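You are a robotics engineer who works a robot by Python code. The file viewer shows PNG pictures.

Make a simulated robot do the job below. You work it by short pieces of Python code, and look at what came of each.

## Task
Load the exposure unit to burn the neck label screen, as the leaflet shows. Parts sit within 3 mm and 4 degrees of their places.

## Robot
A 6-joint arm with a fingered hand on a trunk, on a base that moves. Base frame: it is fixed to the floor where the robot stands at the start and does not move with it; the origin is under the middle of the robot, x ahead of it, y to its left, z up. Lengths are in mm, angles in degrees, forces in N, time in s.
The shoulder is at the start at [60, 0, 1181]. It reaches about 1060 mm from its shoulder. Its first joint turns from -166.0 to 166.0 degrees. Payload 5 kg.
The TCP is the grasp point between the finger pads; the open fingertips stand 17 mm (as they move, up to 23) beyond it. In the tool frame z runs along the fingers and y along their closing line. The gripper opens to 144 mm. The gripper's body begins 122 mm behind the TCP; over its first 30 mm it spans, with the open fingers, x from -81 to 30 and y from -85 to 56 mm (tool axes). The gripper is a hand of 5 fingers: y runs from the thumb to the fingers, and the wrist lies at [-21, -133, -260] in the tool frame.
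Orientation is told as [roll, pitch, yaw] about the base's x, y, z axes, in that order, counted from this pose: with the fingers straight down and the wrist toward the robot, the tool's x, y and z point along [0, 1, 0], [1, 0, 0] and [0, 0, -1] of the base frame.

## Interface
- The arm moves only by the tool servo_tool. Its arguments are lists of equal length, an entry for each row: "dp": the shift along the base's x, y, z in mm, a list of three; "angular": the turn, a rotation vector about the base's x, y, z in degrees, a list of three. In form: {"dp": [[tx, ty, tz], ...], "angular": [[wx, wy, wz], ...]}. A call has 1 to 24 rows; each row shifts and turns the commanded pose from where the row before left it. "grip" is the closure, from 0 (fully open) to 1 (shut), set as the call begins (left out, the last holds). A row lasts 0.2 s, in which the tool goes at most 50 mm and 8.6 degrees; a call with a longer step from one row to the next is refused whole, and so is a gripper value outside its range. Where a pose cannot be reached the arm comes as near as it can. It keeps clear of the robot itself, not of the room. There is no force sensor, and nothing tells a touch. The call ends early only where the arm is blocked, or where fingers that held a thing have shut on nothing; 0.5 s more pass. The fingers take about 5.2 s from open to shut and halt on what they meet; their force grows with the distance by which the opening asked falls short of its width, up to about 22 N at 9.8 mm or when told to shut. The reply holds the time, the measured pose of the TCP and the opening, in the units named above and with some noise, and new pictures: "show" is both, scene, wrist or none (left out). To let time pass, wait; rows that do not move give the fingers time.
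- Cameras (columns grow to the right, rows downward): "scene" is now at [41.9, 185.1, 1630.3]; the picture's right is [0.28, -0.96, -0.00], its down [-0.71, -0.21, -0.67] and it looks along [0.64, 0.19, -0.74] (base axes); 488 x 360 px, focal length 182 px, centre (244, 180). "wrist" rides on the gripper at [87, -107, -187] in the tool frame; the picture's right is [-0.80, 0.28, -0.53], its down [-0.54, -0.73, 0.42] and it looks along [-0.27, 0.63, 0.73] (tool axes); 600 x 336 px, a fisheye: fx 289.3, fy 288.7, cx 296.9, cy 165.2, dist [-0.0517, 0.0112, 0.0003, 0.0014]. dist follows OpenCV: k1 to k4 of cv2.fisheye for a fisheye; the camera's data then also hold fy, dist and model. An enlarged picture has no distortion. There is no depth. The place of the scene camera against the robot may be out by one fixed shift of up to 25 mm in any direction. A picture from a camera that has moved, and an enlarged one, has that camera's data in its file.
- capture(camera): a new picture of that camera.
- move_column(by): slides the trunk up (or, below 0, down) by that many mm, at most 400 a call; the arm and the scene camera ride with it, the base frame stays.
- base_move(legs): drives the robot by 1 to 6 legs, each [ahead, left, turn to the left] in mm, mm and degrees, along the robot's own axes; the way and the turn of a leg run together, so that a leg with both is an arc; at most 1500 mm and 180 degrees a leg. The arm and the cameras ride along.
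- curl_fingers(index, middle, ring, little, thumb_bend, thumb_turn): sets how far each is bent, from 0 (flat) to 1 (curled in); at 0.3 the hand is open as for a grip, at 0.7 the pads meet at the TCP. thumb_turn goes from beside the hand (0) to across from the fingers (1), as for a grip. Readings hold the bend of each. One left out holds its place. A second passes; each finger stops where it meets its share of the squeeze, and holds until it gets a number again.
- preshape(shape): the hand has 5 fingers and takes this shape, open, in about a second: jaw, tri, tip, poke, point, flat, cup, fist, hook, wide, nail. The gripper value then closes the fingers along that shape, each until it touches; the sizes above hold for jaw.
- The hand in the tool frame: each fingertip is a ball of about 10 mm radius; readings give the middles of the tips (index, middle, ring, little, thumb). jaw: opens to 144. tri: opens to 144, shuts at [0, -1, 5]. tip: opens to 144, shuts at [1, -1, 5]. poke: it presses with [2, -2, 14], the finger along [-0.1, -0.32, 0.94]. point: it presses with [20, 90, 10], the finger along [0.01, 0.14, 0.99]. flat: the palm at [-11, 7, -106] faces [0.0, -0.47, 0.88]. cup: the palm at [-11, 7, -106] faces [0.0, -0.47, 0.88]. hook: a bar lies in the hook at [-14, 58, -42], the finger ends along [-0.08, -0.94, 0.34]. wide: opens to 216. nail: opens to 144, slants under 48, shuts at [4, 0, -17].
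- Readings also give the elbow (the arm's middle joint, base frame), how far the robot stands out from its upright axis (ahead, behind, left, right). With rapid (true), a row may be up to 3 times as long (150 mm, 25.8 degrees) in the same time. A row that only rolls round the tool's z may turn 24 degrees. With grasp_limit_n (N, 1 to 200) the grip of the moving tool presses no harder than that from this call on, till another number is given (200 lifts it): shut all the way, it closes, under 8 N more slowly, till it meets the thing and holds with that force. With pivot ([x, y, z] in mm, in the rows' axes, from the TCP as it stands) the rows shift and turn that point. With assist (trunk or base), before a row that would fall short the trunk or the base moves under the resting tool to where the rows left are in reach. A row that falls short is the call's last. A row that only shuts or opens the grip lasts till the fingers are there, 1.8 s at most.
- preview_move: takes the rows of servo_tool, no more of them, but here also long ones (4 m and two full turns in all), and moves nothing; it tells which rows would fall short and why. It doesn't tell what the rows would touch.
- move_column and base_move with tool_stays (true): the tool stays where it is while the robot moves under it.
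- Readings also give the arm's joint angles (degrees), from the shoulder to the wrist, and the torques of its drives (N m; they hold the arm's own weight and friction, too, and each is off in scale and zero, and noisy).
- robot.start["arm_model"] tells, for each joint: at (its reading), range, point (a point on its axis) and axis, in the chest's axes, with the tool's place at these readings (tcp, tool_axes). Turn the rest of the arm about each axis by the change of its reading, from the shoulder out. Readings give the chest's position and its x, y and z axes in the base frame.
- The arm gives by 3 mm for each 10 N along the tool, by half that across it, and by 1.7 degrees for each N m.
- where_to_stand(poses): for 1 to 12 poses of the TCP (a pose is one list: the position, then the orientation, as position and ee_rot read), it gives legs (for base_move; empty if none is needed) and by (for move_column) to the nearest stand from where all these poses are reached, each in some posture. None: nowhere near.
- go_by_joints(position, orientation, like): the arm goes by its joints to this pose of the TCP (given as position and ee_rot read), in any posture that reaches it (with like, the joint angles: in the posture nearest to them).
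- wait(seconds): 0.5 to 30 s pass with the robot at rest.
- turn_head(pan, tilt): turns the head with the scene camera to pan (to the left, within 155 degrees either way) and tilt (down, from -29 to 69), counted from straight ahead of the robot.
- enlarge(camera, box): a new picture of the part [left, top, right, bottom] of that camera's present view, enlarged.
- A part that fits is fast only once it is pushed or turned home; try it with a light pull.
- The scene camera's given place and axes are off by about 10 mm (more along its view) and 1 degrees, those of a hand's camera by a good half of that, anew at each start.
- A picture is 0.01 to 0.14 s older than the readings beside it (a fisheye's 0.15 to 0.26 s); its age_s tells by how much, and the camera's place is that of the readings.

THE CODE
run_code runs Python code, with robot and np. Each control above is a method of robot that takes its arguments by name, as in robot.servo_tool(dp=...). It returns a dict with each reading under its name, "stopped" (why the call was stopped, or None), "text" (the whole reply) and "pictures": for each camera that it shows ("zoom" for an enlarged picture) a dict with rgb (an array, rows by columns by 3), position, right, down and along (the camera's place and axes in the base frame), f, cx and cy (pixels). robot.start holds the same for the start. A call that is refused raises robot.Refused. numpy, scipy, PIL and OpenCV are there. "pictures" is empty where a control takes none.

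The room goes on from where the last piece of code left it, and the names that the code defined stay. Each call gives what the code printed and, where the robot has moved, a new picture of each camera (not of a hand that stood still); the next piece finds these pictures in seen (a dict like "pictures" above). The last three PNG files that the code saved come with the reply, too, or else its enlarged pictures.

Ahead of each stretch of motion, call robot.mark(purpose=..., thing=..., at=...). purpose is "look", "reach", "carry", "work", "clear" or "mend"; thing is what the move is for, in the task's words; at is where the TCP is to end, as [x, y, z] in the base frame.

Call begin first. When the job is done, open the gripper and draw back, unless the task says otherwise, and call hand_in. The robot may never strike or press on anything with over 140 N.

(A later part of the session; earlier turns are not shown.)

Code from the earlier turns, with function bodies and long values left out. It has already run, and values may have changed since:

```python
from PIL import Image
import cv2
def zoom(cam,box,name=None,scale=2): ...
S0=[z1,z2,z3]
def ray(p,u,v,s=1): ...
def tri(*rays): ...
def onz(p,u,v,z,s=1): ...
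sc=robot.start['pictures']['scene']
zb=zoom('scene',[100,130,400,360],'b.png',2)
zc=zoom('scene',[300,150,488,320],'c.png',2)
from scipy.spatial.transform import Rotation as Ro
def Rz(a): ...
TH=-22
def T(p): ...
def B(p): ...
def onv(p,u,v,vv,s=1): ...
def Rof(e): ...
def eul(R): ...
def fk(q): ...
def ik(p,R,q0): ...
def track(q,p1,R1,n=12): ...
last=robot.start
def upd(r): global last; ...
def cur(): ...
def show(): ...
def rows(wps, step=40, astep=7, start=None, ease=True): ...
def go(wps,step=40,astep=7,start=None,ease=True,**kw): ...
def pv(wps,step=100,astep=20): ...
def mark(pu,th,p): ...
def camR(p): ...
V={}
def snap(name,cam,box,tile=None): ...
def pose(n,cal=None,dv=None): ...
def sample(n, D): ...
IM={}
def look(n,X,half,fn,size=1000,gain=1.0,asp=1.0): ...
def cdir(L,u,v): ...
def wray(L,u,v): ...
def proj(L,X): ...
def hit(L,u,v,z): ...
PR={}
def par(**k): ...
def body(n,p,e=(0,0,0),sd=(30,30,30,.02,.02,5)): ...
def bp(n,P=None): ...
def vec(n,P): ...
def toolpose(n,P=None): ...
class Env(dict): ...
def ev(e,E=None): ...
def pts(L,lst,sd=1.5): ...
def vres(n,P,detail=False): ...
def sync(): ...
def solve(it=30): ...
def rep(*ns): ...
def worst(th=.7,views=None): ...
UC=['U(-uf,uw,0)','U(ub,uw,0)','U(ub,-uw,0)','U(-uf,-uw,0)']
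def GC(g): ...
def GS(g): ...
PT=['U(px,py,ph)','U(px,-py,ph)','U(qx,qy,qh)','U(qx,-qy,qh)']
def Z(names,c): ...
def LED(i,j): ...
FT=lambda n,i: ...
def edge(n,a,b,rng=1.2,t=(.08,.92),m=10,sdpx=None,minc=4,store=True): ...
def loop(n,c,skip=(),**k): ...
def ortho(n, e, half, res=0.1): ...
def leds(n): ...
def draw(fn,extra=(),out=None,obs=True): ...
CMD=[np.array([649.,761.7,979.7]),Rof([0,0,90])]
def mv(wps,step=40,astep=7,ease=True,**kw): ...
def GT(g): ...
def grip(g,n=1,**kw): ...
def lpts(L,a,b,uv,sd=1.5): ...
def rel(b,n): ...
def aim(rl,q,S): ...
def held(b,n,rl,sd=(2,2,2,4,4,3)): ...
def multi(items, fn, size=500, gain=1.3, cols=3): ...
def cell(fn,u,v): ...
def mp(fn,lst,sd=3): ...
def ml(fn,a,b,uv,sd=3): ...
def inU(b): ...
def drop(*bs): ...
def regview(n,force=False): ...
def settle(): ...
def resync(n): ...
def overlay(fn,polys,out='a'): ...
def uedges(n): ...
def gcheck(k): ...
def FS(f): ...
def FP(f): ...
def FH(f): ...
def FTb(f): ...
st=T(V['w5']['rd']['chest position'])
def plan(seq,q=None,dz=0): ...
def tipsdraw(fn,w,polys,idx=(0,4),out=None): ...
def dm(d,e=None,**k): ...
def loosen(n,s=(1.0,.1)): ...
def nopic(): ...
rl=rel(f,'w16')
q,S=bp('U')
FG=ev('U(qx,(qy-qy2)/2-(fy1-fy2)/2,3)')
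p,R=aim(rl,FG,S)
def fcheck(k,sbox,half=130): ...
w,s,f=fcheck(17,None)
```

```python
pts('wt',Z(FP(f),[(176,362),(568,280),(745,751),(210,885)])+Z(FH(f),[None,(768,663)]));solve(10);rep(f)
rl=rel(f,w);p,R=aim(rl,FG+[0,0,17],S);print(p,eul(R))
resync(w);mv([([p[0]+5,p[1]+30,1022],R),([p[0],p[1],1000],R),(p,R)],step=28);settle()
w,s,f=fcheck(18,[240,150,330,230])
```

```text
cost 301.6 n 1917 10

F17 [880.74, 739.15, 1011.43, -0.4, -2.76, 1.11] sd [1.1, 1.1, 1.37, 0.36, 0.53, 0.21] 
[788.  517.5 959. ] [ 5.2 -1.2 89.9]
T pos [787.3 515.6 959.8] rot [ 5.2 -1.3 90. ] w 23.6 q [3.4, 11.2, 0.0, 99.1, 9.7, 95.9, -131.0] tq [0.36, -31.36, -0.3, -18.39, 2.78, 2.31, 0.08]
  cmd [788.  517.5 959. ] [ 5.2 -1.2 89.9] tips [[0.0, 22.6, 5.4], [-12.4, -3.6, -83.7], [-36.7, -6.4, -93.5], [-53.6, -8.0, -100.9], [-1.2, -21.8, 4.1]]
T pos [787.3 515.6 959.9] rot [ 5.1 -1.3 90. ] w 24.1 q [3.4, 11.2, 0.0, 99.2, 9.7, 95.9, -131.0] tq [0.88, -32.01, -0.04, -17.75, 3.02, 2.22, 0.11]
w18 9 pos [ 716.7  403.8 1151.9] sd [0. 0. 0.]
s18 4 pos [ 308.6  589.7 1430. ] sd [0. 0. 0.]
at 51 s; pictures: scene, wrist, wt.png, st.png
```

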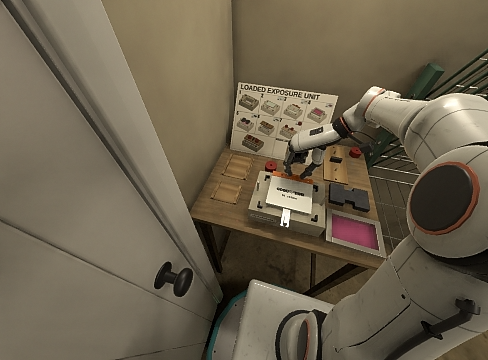

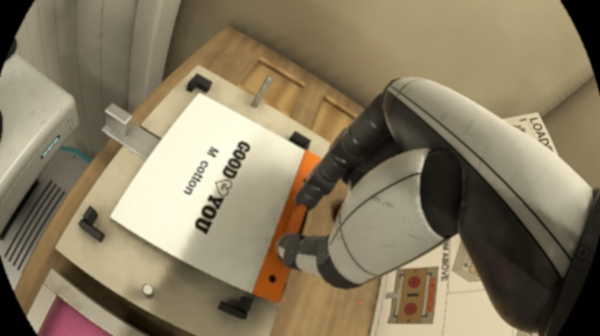

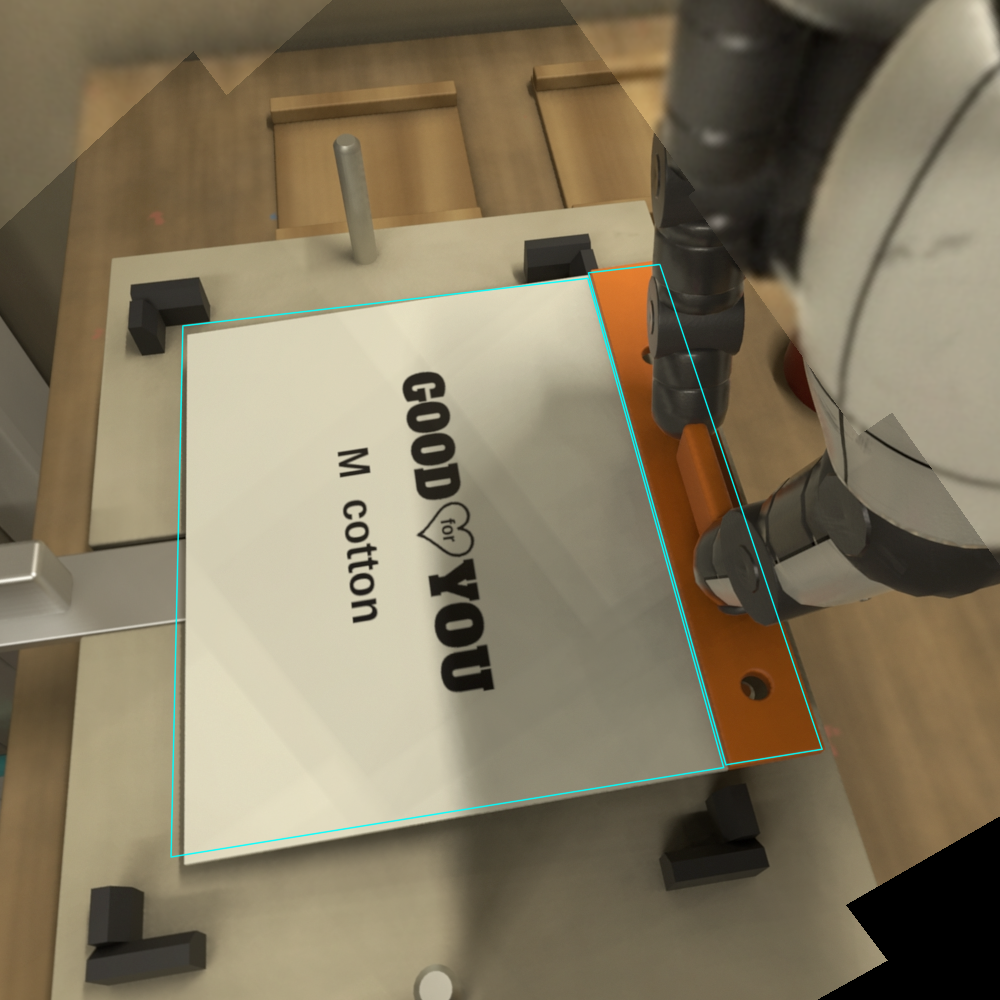

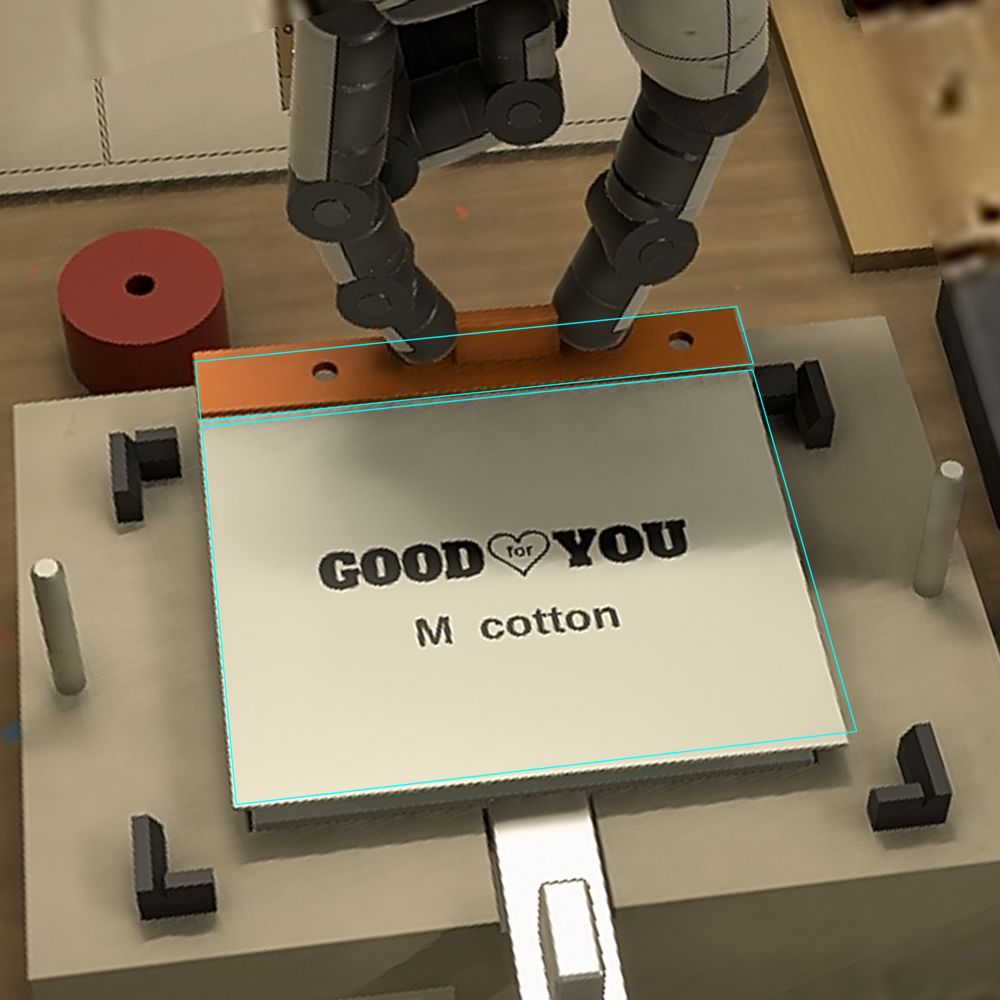

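```python
drop('F16','F17')
pts('wt',Z(FP(f),[(187,335),(588,279),(724,771),(184,864)])+Z(FH(f),[None,(756,685)])+Z(UC,[(113,258),(646,200)])+[(PT[0],346,142),(PT[1],435,986)])
pts('st',Z(FP(f),[(232,808),None,None,(847,743)])+Z(FH(f),[(325,371),(681,340)])+Z(UC,[(27,980),(14,405),(885,316)])+[(PT[0],47,566),(PT[1],952,469)])
solve(10);print(loop(w,FP(f),skip=(1,)),loop(s,FP(f),skip=(1,)),uedges(s),edge(w,UC[0],UC[1]),edge(w,UC[3],UC[0]),edge(w,UC[2],UC[3],t=(.4,.95)),edge(w,UC[1],UC[2],t=(.8,.93)))
solve(10);rep('U',f,'qx','qy','qy2','qh','fy1','fy2','px','py','ph');worst(.5,views=[s,w]);print(inU(f),[ev(a)-ev(b) for a,b in zip(FH(f),PT[2:])])
multi([(n,e,10) for n,e in [('s1','U(qx,qy,5)'),('s3','U(qx,qy,5)'),('w1','U(qx,qy,5)'),('w9','U(qx,qy,5)'),('s1','U(qx,-qy2,5)'),('s3','U(qx,-qy2,5)'),('w10','U(qx,qy,5)'),('w9','U(qx,-qy2,5)')]],'m',size=350,cols=4,gain=1)
def circ(b,x,y,z,r,n=24): return [f'{b}({x}+{r*np.cos(a):.3f},{y}+{r*np.sin(a):.3f},{z})' for a in np.linspace(0,2*np.pi,n,endpoint=False)]
overlay('m',[circ('U','qx',y,z,r) for y in('qy','-qy2') for z,r in((0,3),('qh',2))],'m')
```

```text
cost 305.3 n 1872 9
[10, 10, 10] [10, 10, 10] (10, 10, 7, 10) 10 10 10 10
cost 329.4 n 2009 6

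U [706.99, 526.13, 919.74, 0.0, -0.0, 0.56] sd [0.61, 0.54, 0.77, 0.02, 0.02, 0.11] 
F18 [786.02, 525.22, 941.03, 1.42, -2.44, 0.74] sd [0.64, 0.56, 0.81, 0.11, 0.15, 0.13] qx=78.9±0.5 qy=39.8±0.3 qy2=58.0±0.2 qh=11.3±0.4 fy1=40.1±0.2 fy2=58.1±0.1 px=0.1±0.2 py=111.8±0.2 ph=46.8±0.3 
s18 [('F18(-fl,fw,-fd)', 0.6), ('F18(-fl,-fw,-fd)', 0.6)]
w18 [('F18(-f0,fw,-fd)', 1.5), ('F18(0,-fy2,0)', 0.6), ('U(-uf,uw,0)', 0.6)]
(array([79. , -1.7, 21.3]), array([ 1.4, -2.4,  0.2])) [array([-0.1, -1.5, 11. ]), array([ 0.3, -1.7,  8.6])]
at 51 s; pictures: m.png
```

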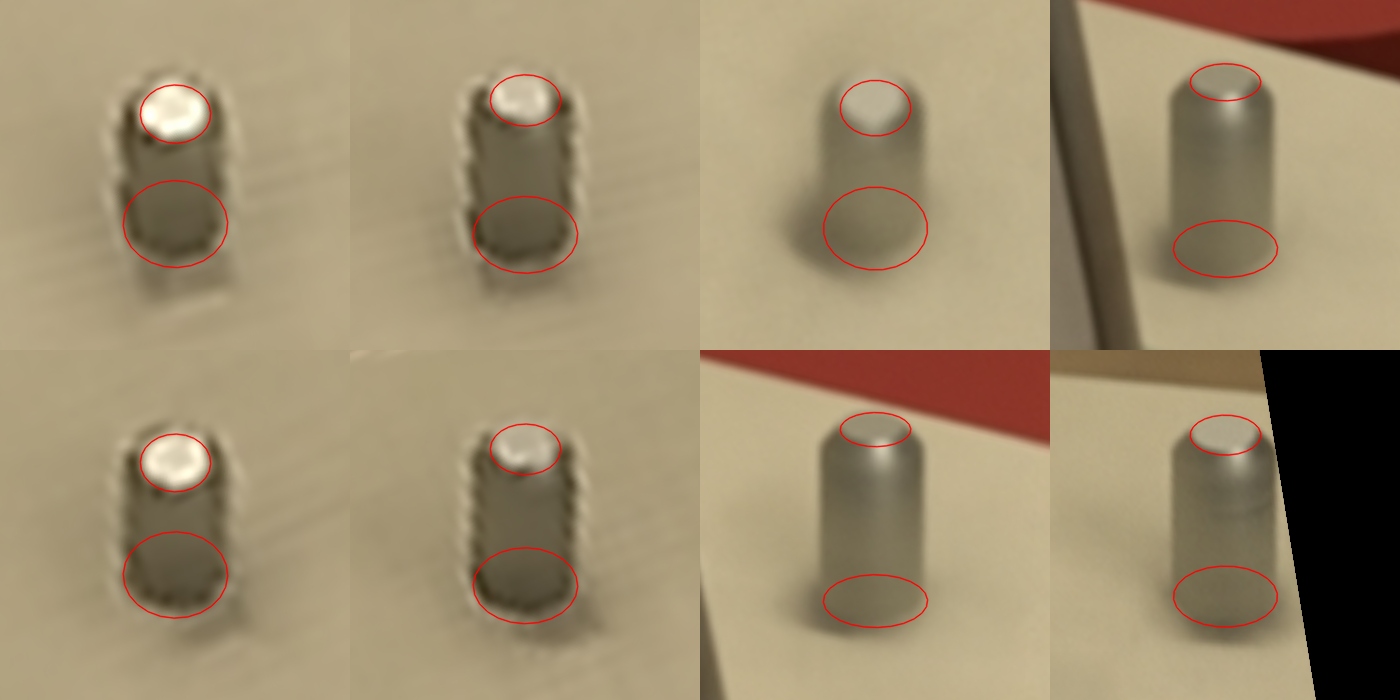

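```python
def uw(w): return edge(w,UC[0],UC[1],rng=RNG),edge(w,UC[3],UC[0],rng=RNG),edge(w,UC[2],UC[3],t=(.4,.95),rng=RNG),edge(w,UC[1],UC[2],t=(.85,.97),rng=RNG)
def ftrack(k):
    global RNG,w,s,f
    old=f
    w,s,f=f'w{k}',f's{k}',f'F{k}'
    snap(w,'wrist',[50,50,340,336]);snap(s,'scene',[240,150,330,230]);regview(s);held(f,w,rl,(3,3,3,8,15,8));loosen(w);uedges(s)
    for RNG in (3.5,1.0):
        uw(w);loop(w,FP(f),skip=(1,),rng=RNG);loop(s,FP(f),skip=(1,),rng=RNG);edge(s,FS(f)[1],FS(f)[2],t=(.02,.25),rng=RNG);edge(s,FS(f)[2],FS(f)[1],t=(.02,.15),rng=RNG);solve(8)
    worst(.4,views=[s,w]);print(inU(f),[ev(a)-ev(b) for a,b in zip(FH(f),PT[2:])])
    multi([(w,FH(f)[0],14),(w,FH(f)[1],14),(s,FH(f)[0],14),(s,FH(f)[1],14)],'m',size=350,cols=4,gain=1.2)
    overlay('m',[circ('U','qx',y,'qh',1.8) for y in('qy','-qy2')]+[circ(f,0,y,0,3.7) for y in('fy1','-fy2')])
rl=rel(f,w);q,S=bp('U');FG=ev('U(79.1,0,3.2)');S1=S@Ro.from_euler('y',-1.5,degrees=True).as_matrix()
p,R=aim(rl,FG+[0,0,12.5],S1);resync(w);mv([(p,R)],step=3,astep=1);settle();ftrack(19)
```

```text
T pos [786.4 519.  953.3] rot [ 6.1  0.5 90.1] w 24.1 q [2.2, 11.9, 0.0, 98.7, 8.4, 95.1, -129.0] tq [0.69, -31.3, -0.63, -17.74, 2.8, 2.11, 0.08]
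  cmd [787.6 517.9 953.8] [ 6.1  0.2 89.7] tips [[-0.2, 22.8, 4.9], [-12.4, -3.6, -83.7], [-35.9, -5.6, -93.9], [-53.6, -8.0, -100.9], [-0.3, -23.1, 4.9]]
T pos [786.4 518.9 953.6] rot [ 6.   0.5 90.1] w 24.1 q [2.3, 11.9, 0.0, 98.7, 8.5, 95.1, -129.0] tq [0.64, -31.53, -0.22, -17.68, 2.85, 2.14, 0.07]
w19 9 pos [ 719.9  411.  1150.1] sd [0. 0. 0.]
s19 4 pos [ 308.5  589.8 1430. ] sd [0. 0. 0.]
cost 338.3 n 2162 8
cost 345.5 n 2162 4
s19 []
w19 []
(array([78.9, -0. , 14.8]), array([-0.3, -1.7, -0.5])) [array([0.3, 0.2, 3.3]), array([-0.6, -0. ,  3.8])]
at 53 s; pictures: scene, wrist, m.png, a.png
```

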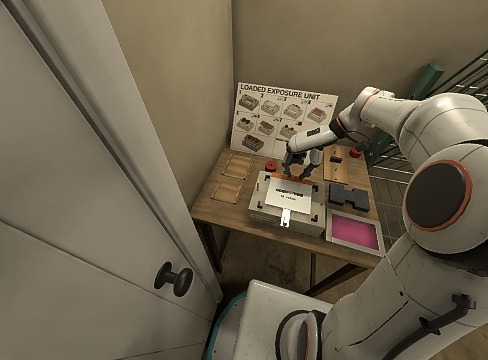

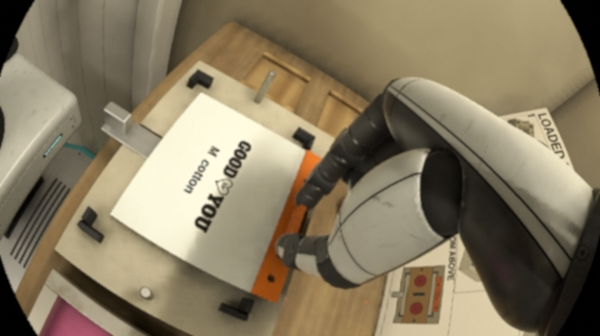

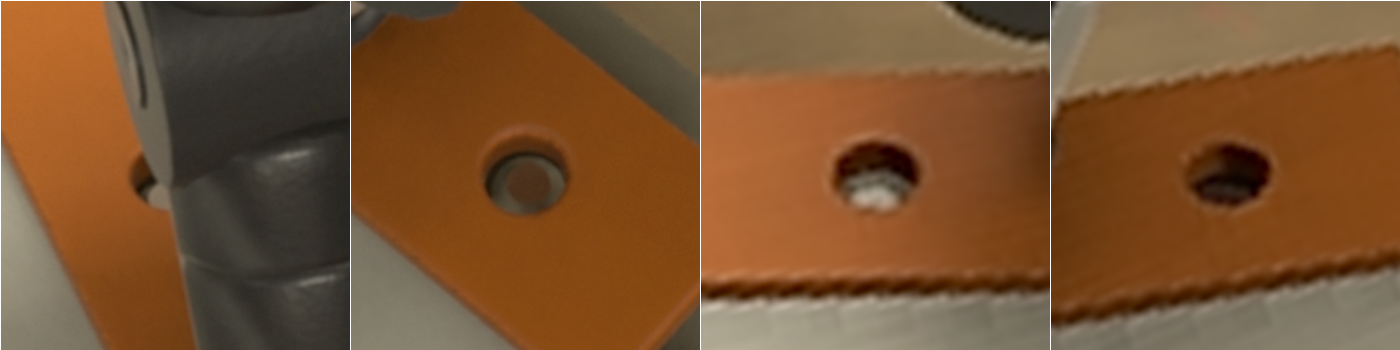

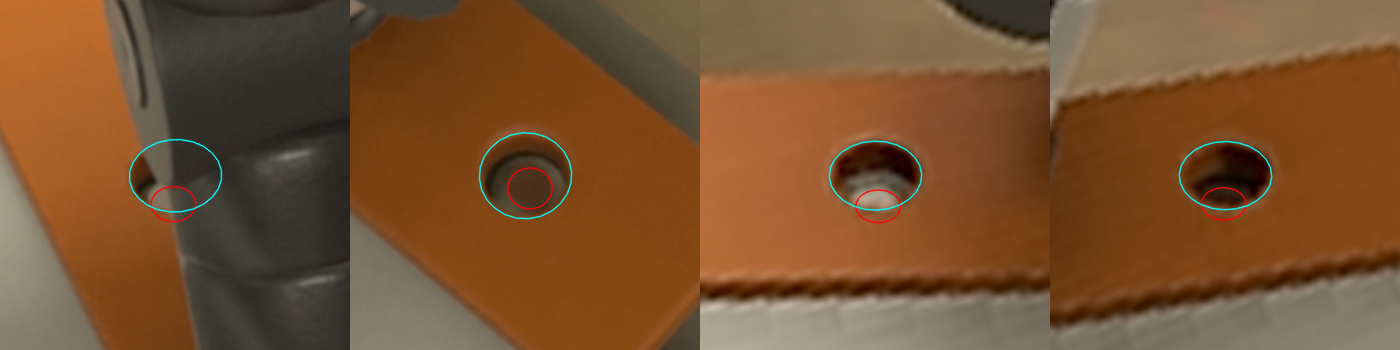

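```python
rl=rel(f,w);dm([0.2,0,-12],[0,.5,.3],step=3);settle();drop('F18');ftrack(20)
```

```text
T pos [786.7 519.  941.9] rot [ 6.5  0.6 90. ] w 24.1 q [2.1, 12.6, 0.0, 99.3, 8.9, 93.9, -128.9] tq [1.17, -28.78, 0.04, -16.36, 2.18, 2.18, 0.05]
  cmd [787.8 517.9 941.8] [ 6.6  0.2 90. ] tips [[-0.2, 22.8, 4.9], [-12.4, -3.6, -83.7], [-35.6, -5.7, -92.7], [-53.1, -7.6, -100.1], [-1.2, -22.7, 4.8]]
T pos [787.5 517.6 941.9] rot [ 6.6  0.5 90.1] w 24.2 q [2.2, 12.7, 0.0, 99.3, 8.9, 94.1, -129.0] tq [1.02, -29.75, -0.21, -16.31, 2.32, 1.96, -0.01]
w20 9 pos [ 721.2  413.1 1138.4] sd [0. 0. 0.]
s20 4 pos [ 308.5  589.7 1430. ] sd [0. 0. 0.]
cost 343.8 n 2230 8
cost 333.9 n 2229 6
s20 []
w20 []
(array([78.7,  0.6,  4. ]), array([-0.,  0.,  0.])) [array([-0.3,  0.9, -7.2]), array([-0.2,  0.7, -7.2])]
at 55 s; pictures: scene, wrist, m.png, a.png
```

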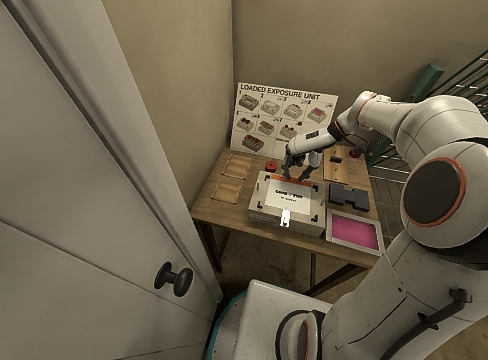

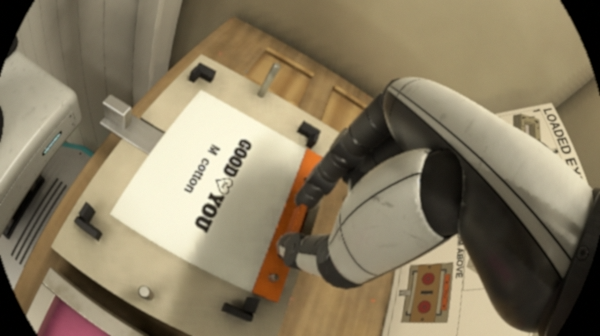

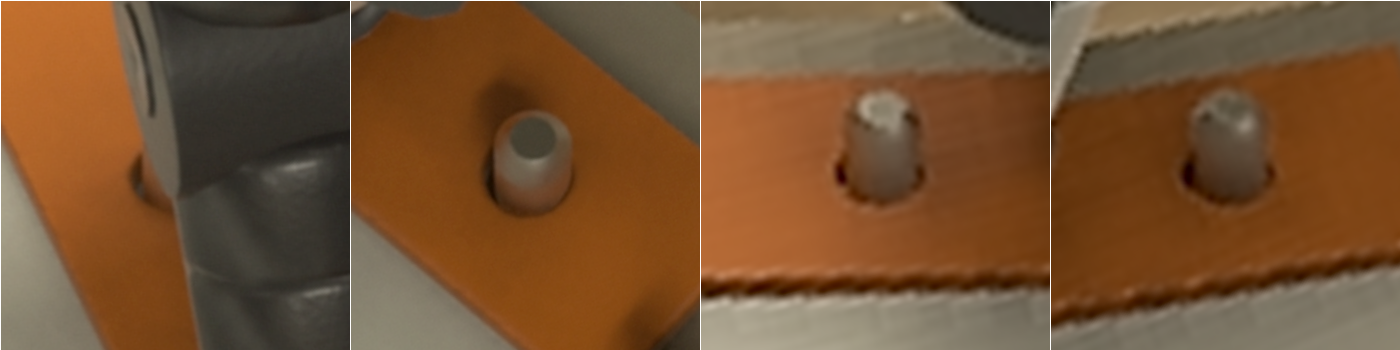

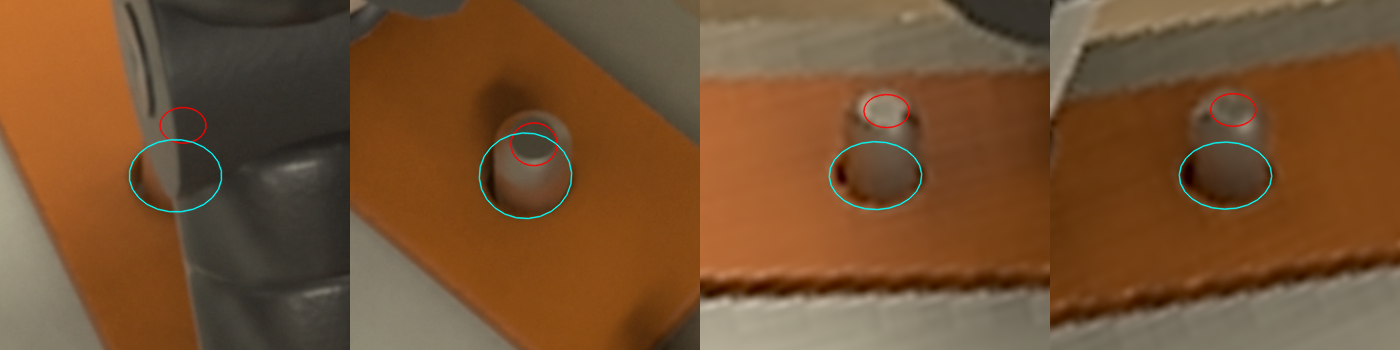

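```python
drop('F19');snap('s21','scene',[310,135,400,265]);regview('s21')
look('s21',[750,295,865],170,'s21a');look('s2',[750,295,865],170,'s2a')
multi([('w20','U(-62,-90,5)',22),('w20','U(62,-90,5)',22),('w20','U(-62,90,5)',22),('s3','U(-62,-90,5)',22),('s3','U(62,-90,5)',22),('s3','U(-62,90,5)',22)],'m',gain=1.8)
```

```text
s21 6 pos [ 308.5  589.7 1430. ] sd [0. 0. 0.]
at 55 s; pictures: s21a.png, s2a.png, m.png
```

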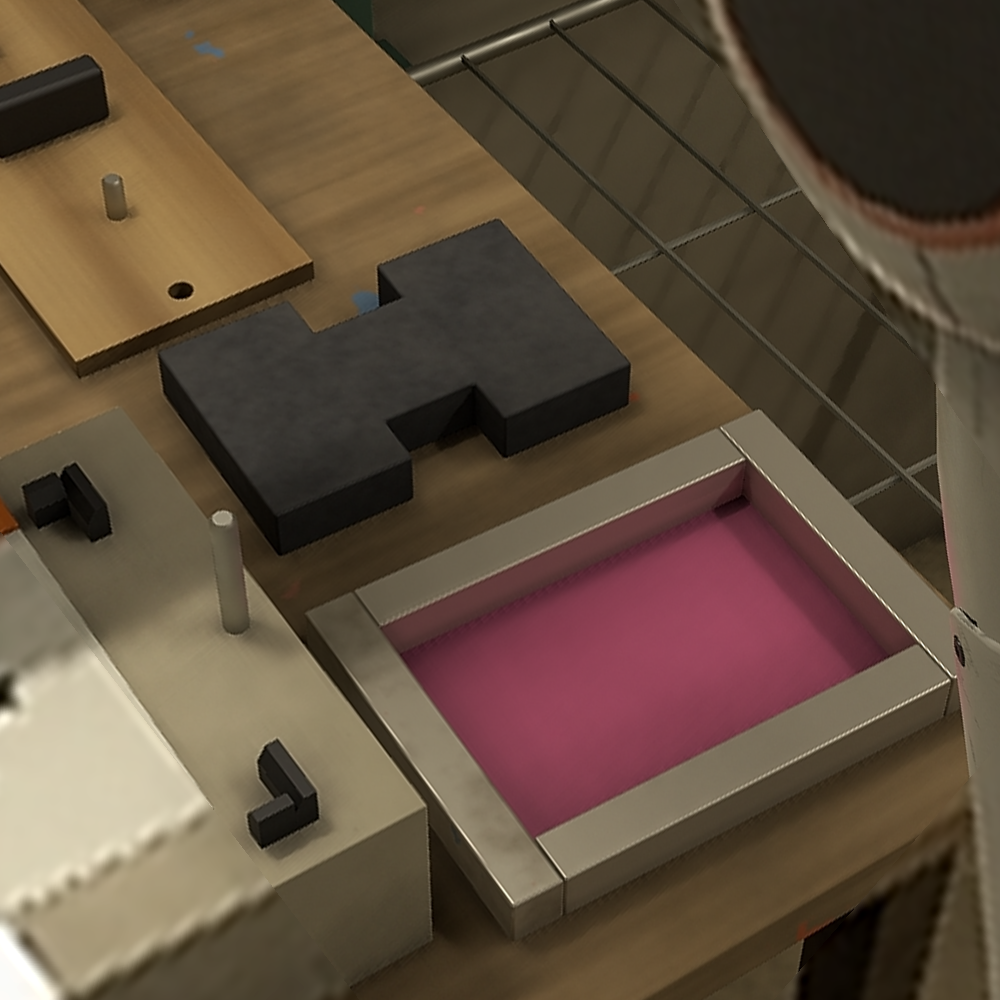

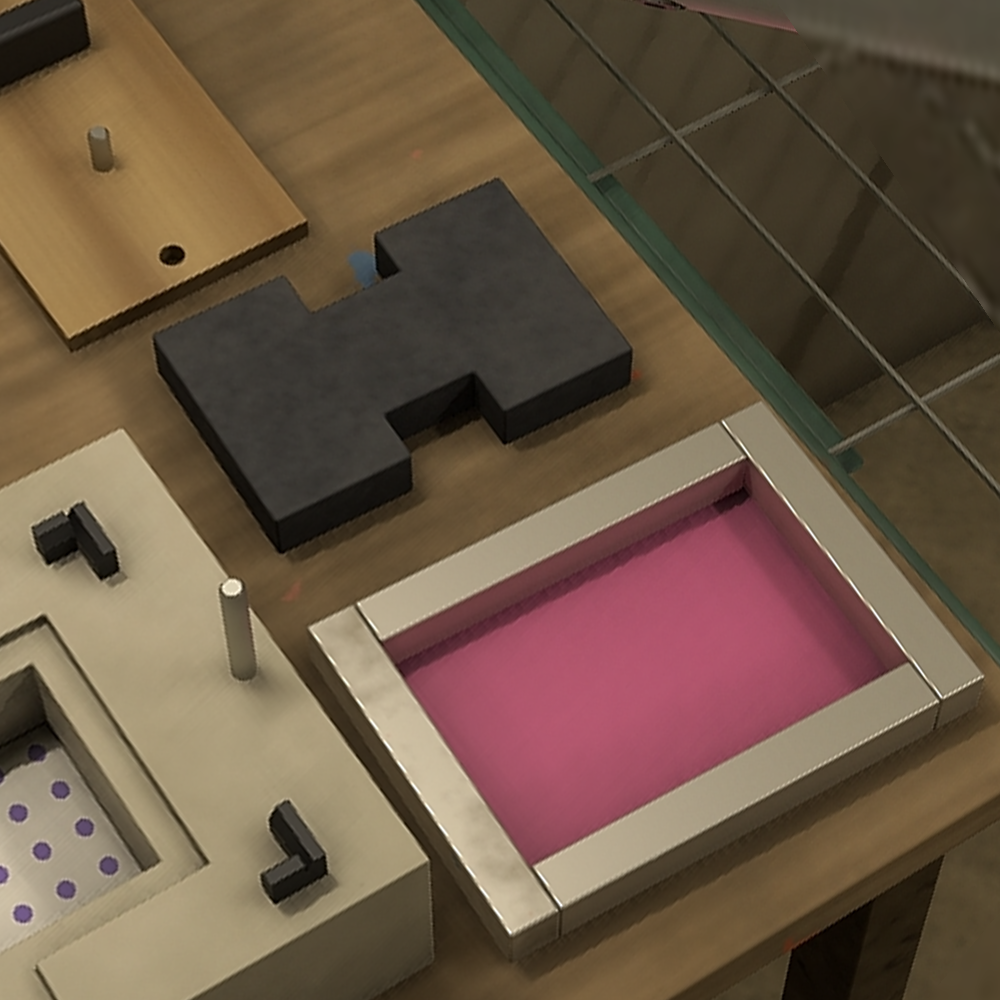

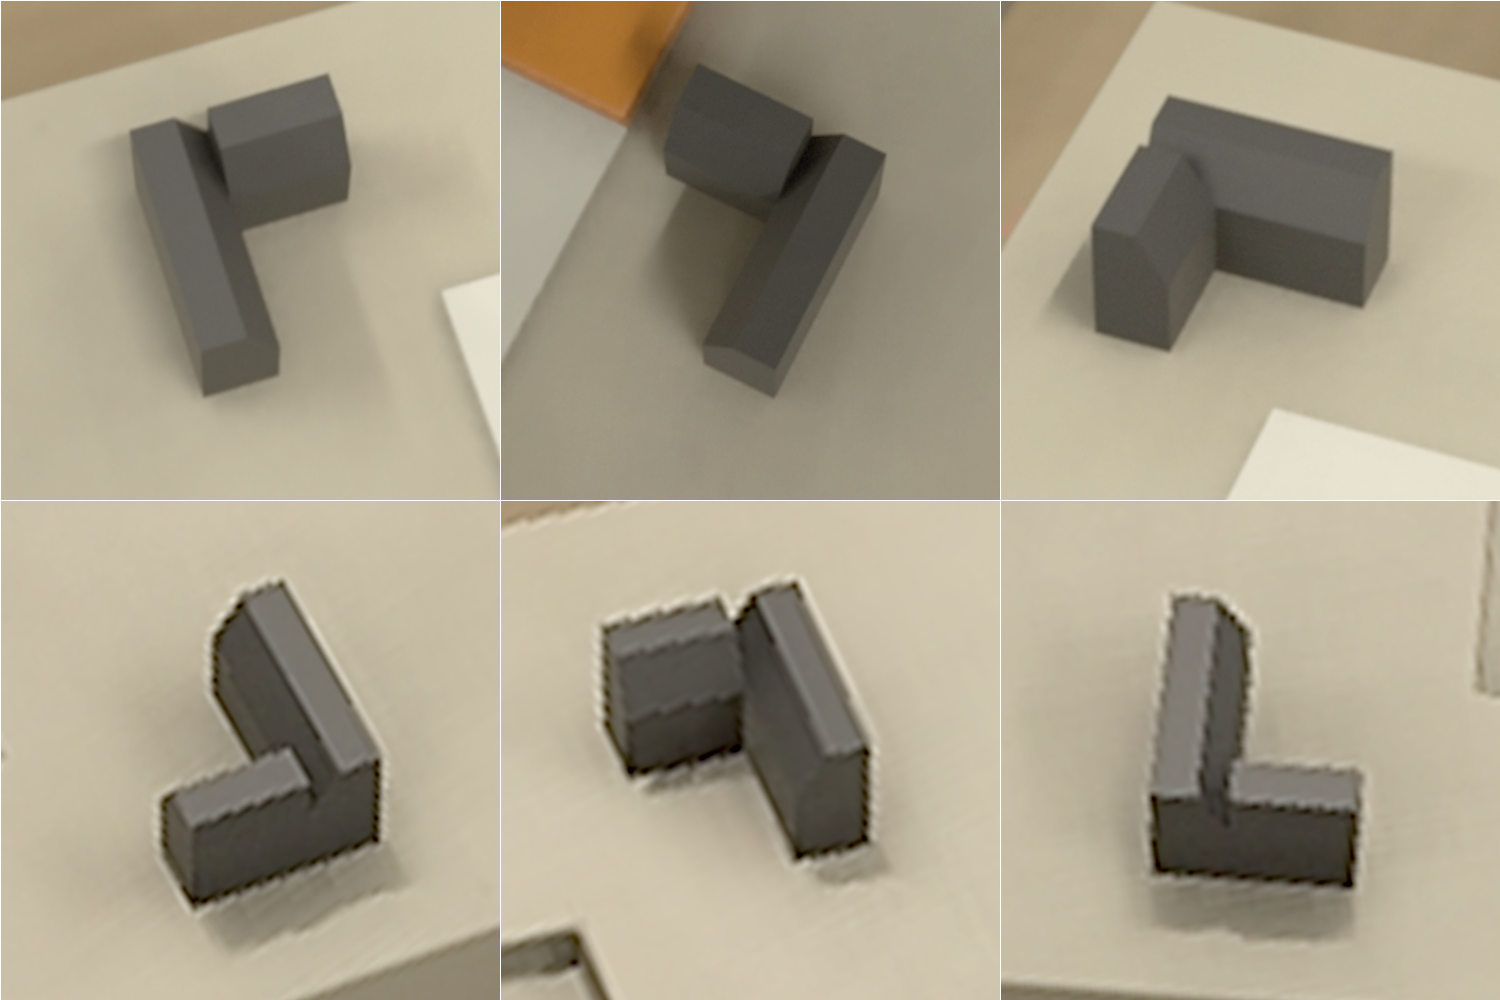

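```python
body('S',[680,292,866]);par(sa=60,sb=90,sr=17)
def rect(b,a,c,z='0'): return [f'{b}(-({a}),{c},{z})',f'{b}({a},{c},{z})',f'{b}({a},-({c}),{z})',f'{b}(-({a}),-({c}),{z})']
SO=lambda b:rect(b,'sa','sb');SI=lambda b:rect(b,'sa-sr','sb-sr')
pts('s21a',Z(SO('S'),[(514,905),(305,612),(760,409),None])+Z(SI('S'),[(536,838),(381,626),(746,460),(919,644)])+[('S(-sa,sb,tz-S_2)',515,940)]);pts('s2a',Z(SO('S'),[(510,935),(308,627),(760,402),(984,678)])+Z(SI('S'),[(532,867),(381,642),(746,458),(908,662)])+[('S(-sa,sb,tz-S_2)',511,962)])
body('M',[815,305,870]);par(ma=41,mb=70,mn=20,mw=20)
MO=lambda b:rect(b,'ma','mb');MN=lambda b:rect(b,'mw','mn');MK=lambda b:rect(b,'ma','mn')
pts('s21a',Z(MO('M'),[(278,517),(158,351),(498,219),(630,364)])+Z(MN('M'),[(386,422),(314,333),(402,298),(475,385)])+Z(MK('M'),[(411,459),(288,301),(377,265),(505,419)])+[('M(-ma,mb,tz-M_2)',281,555),('M(-ma,-mb,tz-M_2)',628,402)])
pts('s2a',Z(MO('M'),[(277,522),(153,335),(499,178),(633,349)])+Z(MN('M'),[(386,416),(313,313),(401,271),(475,372)])+Z(MK('M'),[(411,456),(284,276),(373,234),(505,412)])+[('M(-ma,mb,tz-M_2)',281,553),('M(-ma,-mb,tz-M_2)',630,382)])
body('L',[1010,345,858]);par(la=125,lb=50,lh=112,lp=57,lph=15,ha=6,hb=25,hh=25)
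LO=lambda b:rect(b,'la','lb');LH=lambda b:[f'{b}(-lh,0,0)',f'{b}(lh,0,0)'];LP=lambda b:[f'{b}(-lp,0,lph)',f'{b}(lp,0,lph)'];LK=lambda b:rect(b,'ha','hb','hh')
pts('s2r',Z(LO('L'),[(413,617),(265,283),None,(607,566)])+Z(LH('L'),[(502,571),(358,275)])+Z(LP('L'),[(466,472),(388,314)])+Z(LK('L'),[(384,395),(377,381),(469,362),(475,376)])+[('L(-la,lb,tz-L_2)',414,627),('L(-lp,0,0)',466,495),('L(lp,0,0)',389,336),('L(-ha,hb,0)',386,429),('L(-ha,-hb,0)',474,409)])
pts('s21a',Z(LO('L'),[(77,361),None,None,(313,262)])+Z(LH('L'),[(181,290)])+Z(LP('L'),[(112,178)])+Z(LK('L'),[None,None,(92,55),(103,70)])+[('L(-la,lb,tz-L_2)',79,377),('L(-lp,0,0)',117,213),('L(-ha,-hb,0)',108,116)])
par(ka=61,kb=91,kh=12)
mp('m',[('U(-ka,-kb,0)',243,231),('U(ka,-kb,0)',767,220),('U(-ka,kb,0)',1216,270),('U(ka,-kb,0)',743,750)])
solve(15)
for n in('s2','s21'): print(loop(n,SO('S')),loop(n,SI('S')),edge(n,MO('M')[2],MO('M')[3]))
solve(10);rep('U','S','M','L',*'sa sb sr ma mb mn mw la lb lh lp lph ha hb hh ka kb tz'.split());worst(.9,views=['s2','s21','w20']);nopic()
```

```text
cost 403.0 n 2371 15
[10, 10, 10, 10] [10, 10, 10, 10] 10
[10, 10, 9, 10] [10, 10, 10, 10] 10
cost 430.6 n 2550 7

U [706.96, 526.17, 919.93, 0.01, -0.0, 0.54] sd [0.55, 0.52, 0.75, 0.02, 0.02, 0.1] 
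S [672.14, 289.32, 868.99, -0.0, 0.0, -1.7] sd [0.9, 0.68, 1.07, 0.02, 0.02, 0.12] 
M [823.95, 292.66, 870.15, -0.0, -0.0, -1.72] sd [0.94, 0.66, 0.98, 0.02, 0.02, 0.15] 
L [1021.41, 336.15, 858.48, 0.0, 0.0, 0.46] sd [1.23, 0.83, 1.14, 0.02, 0.02, 0.16] sa=64.7±0.1 sb=89.6±0.2 sr=17.2±0.1 ma=46.0±0.2 mb=70.8±0.2 mn=18.3±0.1 mw=26.3±0.2 la=125.2±0.6 lb=49.7±0.3 lh=112.2±0.6 lp=59.9±0.4 lph=17.4±0.7 ha=4.8±0.4 hb=24.3±0.3 hh=24.9±0.6 ka=66.0±0.2 kb=89.8±0.2 tz=850.7±0.9 
s2 [('L(la,lb,0)', 2.2), ('L(ha,hb,hh)', 1.6), ('L(-ha,hb,0)', 1.2)]
s21 [('S(-(sa-sr),sb-sr,0)', 1.0), ('S(sa-sr,sb-sr,0)', 1.0), ('L(-(ha),-(hb),hh)', 1.1)]
w20 [('U(-ka,kb,0)', 1.2)]
at 55 s; pictures: n.png
```

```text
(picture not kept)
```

```python
for a,b in [((664,247),(679,135)),((752,208),(768,88)),((903,475),(917,404))]: print(tri(wray(IM['s21a'],*a),wray(IM['s2a'],*b)))
V['s0']=dict(cam='scene',tiles=S0+[zb,zc],full=sc,o=T(sc['position']),R=camR(sc),rd=robot.start)
def fullL(n):
    p=V[n]['full'];return dict(n=n,Q=np.eye(3),f=p['f'],cx=p['cx'],cy=p['cy'],im=p['rgb'])
def hitv(L,u,v,vv):
    o,d=wray(L,u,v);return o+d*(vv-o[1])/d[1]
for u,v in [(765,612),(945,330),(978,283),(1015,230),(1057,168),(1113,93),(1180,3),(955,257),(838,465)]: print([hitv(fullL('s0'),u/2.5,v/2.5,vv) for vv in (110,150)])
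print(robot.start['pictures']['scene']['f'],zc['f'])
snap('s22','scene',[330,40,488,300],tile=(158,118));regview('s22')
Image.fromarray(np.hstack([cv2.resize(V[n]['full']['rgb'][:320,288:],None,fx=2.5,fy=2.5,interpolation=cv2.INTER_CUBIC) for n in('s0','s1','s13')])).save('a.png')
plan([('up',(780,500,1010),[0,0,90]),('scr',(645,209,885),[0,0,88]),('lift',(660,220,1020),[0,8,88]),('put',(681,445,940),[0,8,90]),('up',(690,440,1020),[0,0,90]),('foam',(824,293,886),[0,0,-2]),('up',(824,293,1010),[0,0,-2]),('over',(707,526,1010),[0,0,0]),('put',(707,526,940),[0,0,0])]);
```

```text
(array([955.4,  70.4, 719.6]), [0.7, 0.7])
(array([954.7,  20.9, 721.5]), [0.7, 0.7])
(array([779.6,  71.6, 721.1]), [0.4, 0.4])
[array([726.9, 110. , 206.2]), array([ 283.9,  150. , 1047.5])]
[array([1176.2,  110. , 1030.8]), array([ 470.3,  150. , 1389.7])]
[array([1141.6,  110. , 1164.4]), array([ 456. ,  150. , 1445.2])]
[array([1115.8,  110. , 1281.5]), array([ 445.3,  150. , 1493.8])]
[array([1118.7,  110. , 1383.7]), array([ 446.5,  150. , 1536.2])]
[array([1029.5,  110. , 1498.5]), array([ 409.5,  150. , 1583.9])]
[array([ 958.9,  110. , 1592.6]), array([ 380.2,  150. , 1622.9])]
[array([16814.4,   110. , -4743.2]), array([ 6960.4,   150. , -1006.5])]
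[array([ 2781.4,   110. , -1037.7]), array([1136.5,  150. ,  531.3])]
181.5 384.4
s22 3 pos [ 308.5  589.7 1430. ] sd [0. 0. 0.]
up [   4.9    4.6    0.    99.2    7.4   98.1 -132. ] 0.0 minJ6 94.0 wrist [ 801.1  363.9 1270.1] elbow [ 394.8  398.7 1330.4] cam [ 692.7  392.9 1197.3]
scr [  44.9    9.6    0.   111.4   -6.5  104.5 -173.7] 0.0 minJ6 99.0 wrist [ 659.9   72.9 1145.1] elbow [ 396.8  335.4 1323.2] cam [ 554.   105.  1072.3]
lift [  39.1   -0.     0.   100.9  -17.7  119.7 -168.3] 0.0 minJ6 106.0 wrist [ 676.4  121.3 1296.1] elbow [ 357.8  379.9 1334.7] cam [ 570.   143.1 1220.4]
put [   8.7   -8.8    0.   121.2    3.8   88.7 -134.4] 0.0 minJ6 89.0 wrist [ 702.   346.9 1216.2] elbow [ 312.4  406.8 1336.5] cam [ 593.7  365.  1140.4]
up [  14.6   -8.3    0.   111.6    2.   106.4 -143.1] 0.0 minJ6 90.0 wrist [ 710.7  304.3 1280.1] elbow [ 315.8  407.5 1336.6] cam [ 602.7  332.9 1207.3]
foam [ 19.8  -3.3   0.  126.2  19.9  27.4 -45.9] 0.0 minJ6 27.0 wrist [ 689.3  274.3 1146.1] elbow [ 345.3  398.1 1336.4] cam [ 720.   384.  1073.3]
up [ 19.8  -9.9   0.  114.6   3.7  47.4 -38.8] 0.0 minJ6 29.0 wrist [ 689.3  274.3 1270.1] elbow [ 306.6  412.  1336.1] cam [ 720.   384.  1197.3]
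over [-21.8 -30.3   0.  130.8 -32.6  53.8  16.7] 0.0 minJ6 47.0 wrist [ 574.2  503.2 1270.1] elbow [ 193.   350.5 1305.9] cam [ 599.9  613.3 1197.3]
put [-21.8 -27.9   0.  139.1 -33.5  41.9  25.8] 0.0 minJ6 42.0 wrist [ 574.2  503.2 1200.1] elbow [ 205.9  355.7 1311.8] cam [ 599.9  613.3 1127.3]
at 55 s; pictures: a.png
```

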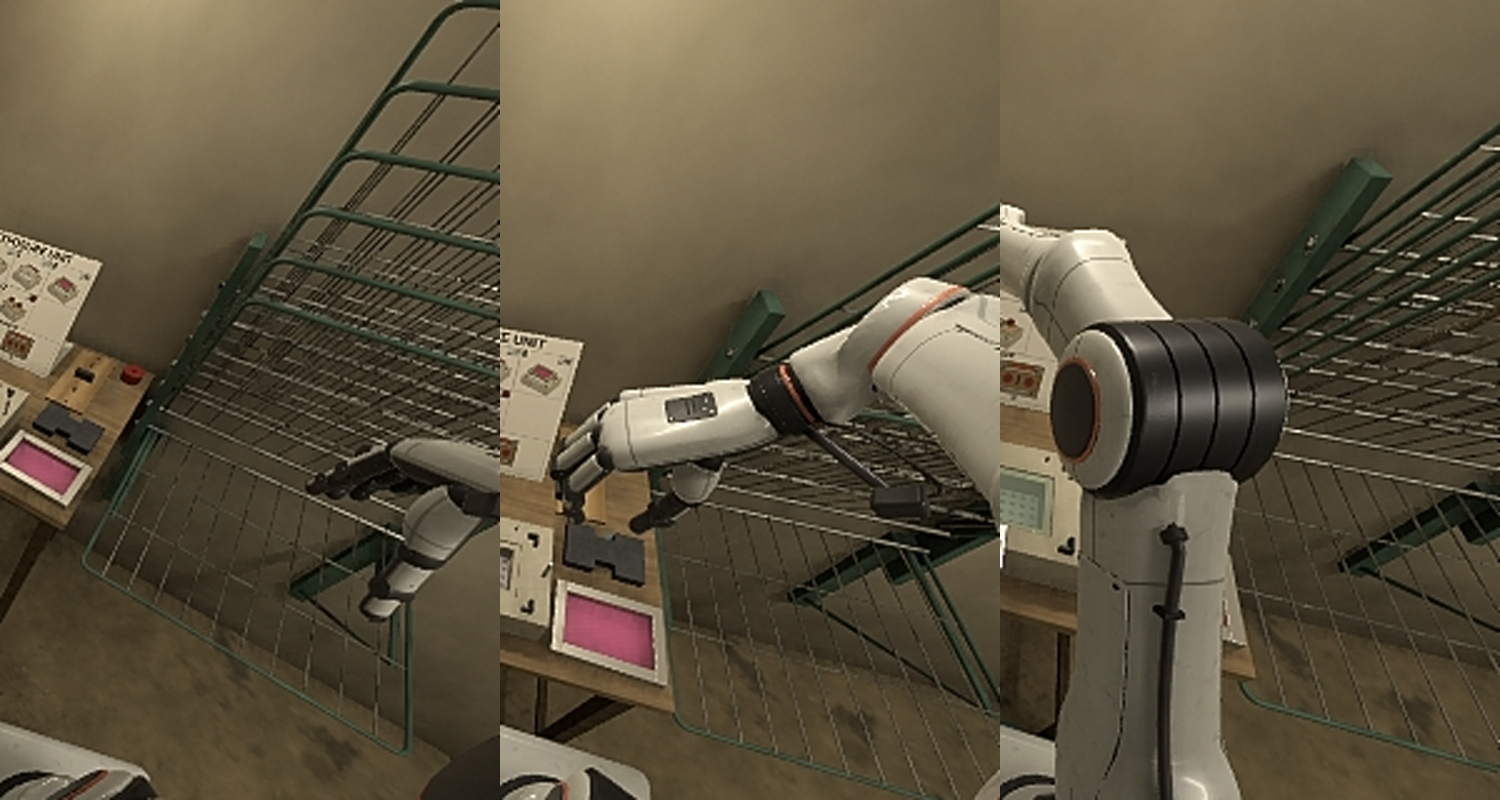

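```python
for u,v in [(428,98),(488,48),(403,146),(488,92)]: print(hitv(fullL('s13'),u,v,120))
print(hit(fullL('s13'),288+243/2.5,692/2.5,720))
seq=[('up',(740,450,1030),[0,0,60]),('pre',(620,315,960),[0,0,-2]),('scr',(617,315,885),[0,0,-2]),('lift',(630,315,1020),[0,-6,-2]),('mid',(651,430,1020),[0,-6,0]),('over',(651,550,1020),[0,-6,0]),('put',(651,550,938),[0,-6,0])]
for dz in (-70,-120):
    print(dz);q0,_,_=track(np.array(last['joint angles']),CMD[0]-st-[0,0,dz],CMD[1]);plan(seq,q0,dz)
def bpose(p,e): return B(p).tolist()+eul(Rz(TH)@Rof(e)).tolist()
for n,p,e in seq[1:]: print(n,robot.where_to_stand(poses=[bpose(p,e)])['text'])
print(robot.where_to_stand(poses=[bpose(p,e) for n,p,e in seq])['text']);nopic()
```

```text
[1122.  120. 1148.]
[1045.3  120.  1316. ]
[1047.5  120.   985.5]
[ 925.4  120.  1250.9]
[608.9 122.  720. ]
-70
up [  12.8  -12.5    0.   104.4    8.    93.3 -104.9] 0.0 minJ6 93.0 wrist [ 691.3  321.7 1290.1] elbow [ 290.2  413.  1264.8] cam [ 610.8  400.9 1217.3]
pre [ 34.2 -44.6   0.  135.9   3.3  68.2 -57.2] 0.0 minJ6 68.0 wrist [ 485.5  297.3 1220.1] elbow [ 145.3  528.1 1190.3] cam [ 516.   406.  1147.3]
scr [ 34.7 -44.8   0.  146.4  10.2  57.  -59.4] 0.0 minJ6 57.0 wrist [ 482.5  297.3 1145.1] elbow [ 145.5  530.4 1189.4] cam [ 513.   406.  1072.3]
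lift [ 36.9 -46.    0.  130.3   6.4  71.8 -60.1] 0.0 minJ6 58.0 wrist [ 469.   298.3 1264.8] elbow [ 145.7  540.9 1184.5] cam [ 507.   406.6 1195.1]
mid [ -1.1 -48.4   0.  131.3 -18.4  63.4 -15.4] 0.0 minJ6 63.0 wrist [ 491.2  407.7 1264.8] elbow [  89.1  399.8 1174.9] cam [ 524.9  517.3 1195.1]
over [-36.9 -41.    0.  127.9 -47.9  70.3  24.9] 0.0 minJ6 64.0 wrist [ 491.8  527.7 1264.7] elbow [ 165.8  283.1 1203.7] cam [ 524.9  637.3 1195.1]
put [-36.9 -41.8   0.  139.7 -48.1  58.7  35.4] 0.0 minJ6 59.0 wrist [ 491.8  527.7 1182.7] elbow [ 162.5  280.6 1200.8] cam [ 524.9  637.3 1113.1]
-120
up [  12.8  -11.5    0.    96.5    4.2  100.7 -104.1] 0.0 minJ6 101.0 wrist [ 691.3  321.7 1290.1] elbow [ 296.1  411.6 1215.4] cam [ 610.8  400.9 1217.3]
pre [ 34.2 -43.4   0.  128.3  -0.5  75.5 -57. ] 0.0 minJ6 75.0 wrist [ 485.5  297.3 1220.1] elbow [ 150.2  524.8 1144.9] cam [ 516.   406.  1147.3]
scr [ 34.7 -45.3   0.  139.7   5.4  64.9 -58.1] 0.0 minJ6 65.0 wrist [ 482.5  297.3 1145.1] elbow [ 143.6  531.7 1137.6] cam [ 513.   406.  1072.3]
lift [ 36.9 -43.9   0.  122.1   2.8  78.4 -59.5] 0.0 minJ6 66.0 wrist [ 469.   298.3 1264.8] elbow [ 154.1  534.6 1143. ] cam [ 507.   406.6 1195.1]
mid [ -1.1 -46.    0.  123.1 -20.6  70.5 -17.9] 0.0 minJ6 71.0 wrist [ 491.2  407.7 1264.8] elbow [ 100.3  400.  1134.6] cam [ 524.9  517.3 1195.1]
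over [-36.9 -39.2   0.  119.9 -48.7  77.1  19.3] 0.0 minJ6 71.0 wrist [ 491.8  527.7 1264.7] elbow [ 173.   288.5 1159.8] cam [ 524.9  637.3 1195.1]
put [-36.9 -41.6   0.  132.7 -47.7  65.8  28.7] 0.0 minJ6 66.0 wrist [ 491.8  527.7 1182.7] elbow [ 163.1  281.1 1151.4] cam [ 524.9  637.3 1113.1]
pre legs: [[-75.0, 0.0, 0.0]]
by: 0.0
scr legs: [[-75.0, 0.0, 0.0]]
by: 0.0
lift legs: [[-75.0, 0.0, 0.0]]
by: 100.0
mid legs: [[-75.0, 0.0, 0.0]]
by: 100.0
over legs: [[0.0, -75.0, 0.0]]
by: 0.0
put legs: [[-75.0, 0.0, 0.0]]
by: 0.0
legs: [[-150.0, 0.0, 0.0]]
by: 0.0
at 55 s; pictures: scene, wrist, n.png
```

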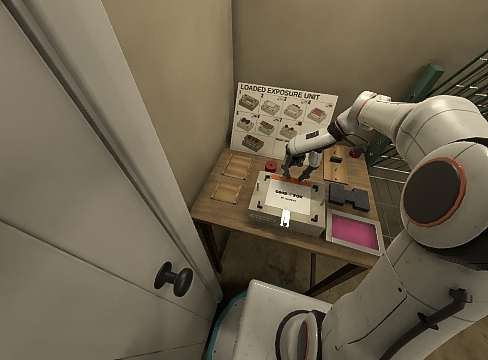

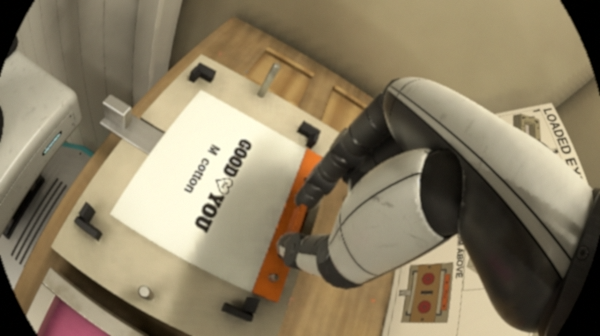

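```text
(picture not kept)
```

```python
PG=ev('S(27,-(sb-9),0)');PG[2]=PR['tz']+12.5+5.3;print(PG)
for e in([0,2,88],[0,2,86],[-3,2,87],[3,2,87]): plan([(str(e),PG,e),('up',PG+[0,0,60],e)])
Rg=Rof([0,2,86.5])
pv([(CMD[0]+[0,0,40],None),([760,430,1030],Rg),([700,250,960],Rg),(PG+[0,0,30],Rg),(PG,Rg),(PG+[0,0,60],[0,9,86.5]),(PG+[10,30,140],[0,9,86.5]),([734,445,1010],[0,9,89]),([734,445,940],[0,9,89])]);nopic()
```

```text
[696.7 208.  868.5]
[0, 2, 88] [  40.1   15.3    0.   105.9   -3.5   99.8 -167.7] 0.0 minJ6 94.0 wrist [ 712.    80.8 1133.1] elbow [ 427.9  320.  1311.9] cam [ 606.   110.6 1059.4]
up [  40.1   11.7    0.   101.6   -8.3  109.4 -168.7] 0.0 minJ6 101.0 wrist [ 712.    80.8 1193.1] elbow [ 411.9  333.5 1319.4] cam [ 606.   110.6 1119.4]
[0, 2, 86] [  40.5   14.9    0.   106.5   -2.4   98.7 -166.1] 0.0 minJ6 94.0 wrist [ 707.6   80.3 1133.1] elbow [ 425.4  321.  1312.8] cam [ 602.6  113.8 1059.4]
up [  40.5   11.3    0.   102.2   -7.1  108.3 -166.9] 0.0 minJ6 99.0 wrist [ 707.6   80.3 1193.1] elbow [ 409.4  334.7 1320.3] cam [ 602.6  113.8 1119.4]
[-3, 2, 87] [  41.2   13.5    0.   108.2   -0.6   97.1 -169. ] 0.0 minJ6 94.0 wrist [ 696.2   81.4 1133.8] elbow [ 418.1  325.1 1315.9] cam [ 594.6  112.5 1054.6]
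up [  41.2    9.8    0.   103.9   -5.3  106.6 -169.5] 0.0 minJ6 98.0 wrist [ 696.2   81.4 1193.8] elbow [ 401.9  339.3 1322.9] cam [ 594.6  112.5 1114.6]
[3, 2, 87] [  39.4   16.8    0.   104.1   -5.3  101.5 -165.1] 0.0 minJ6 95.0 wrist [ 723.4   79.7 1131.6] elbow [ 435.5  315.9 1308.4] cam [ 614.2  111.8 1063.7]
up [  39.4   13.3    0.    99.8  -10.1  111.2 -166.3] 0.0 minJ6 102.0 wrist [ 723.4   79.7 1191.6] elbow [ 419.7  328.9 1316.4] cam [ 614.2  111.8 1123.7]
every row is in reach
fingertips at the last pose, as now bent (base frame): [[856.0, 159.0, 930.0], [863.0, 143.0, 1022.0], [884.0, 133.0, 1031.0], [900.0, 125.0, 1039.0], [840.0, 118.0, 938.0]]
at 55 s; pictures: scene, wrist, n.png
```

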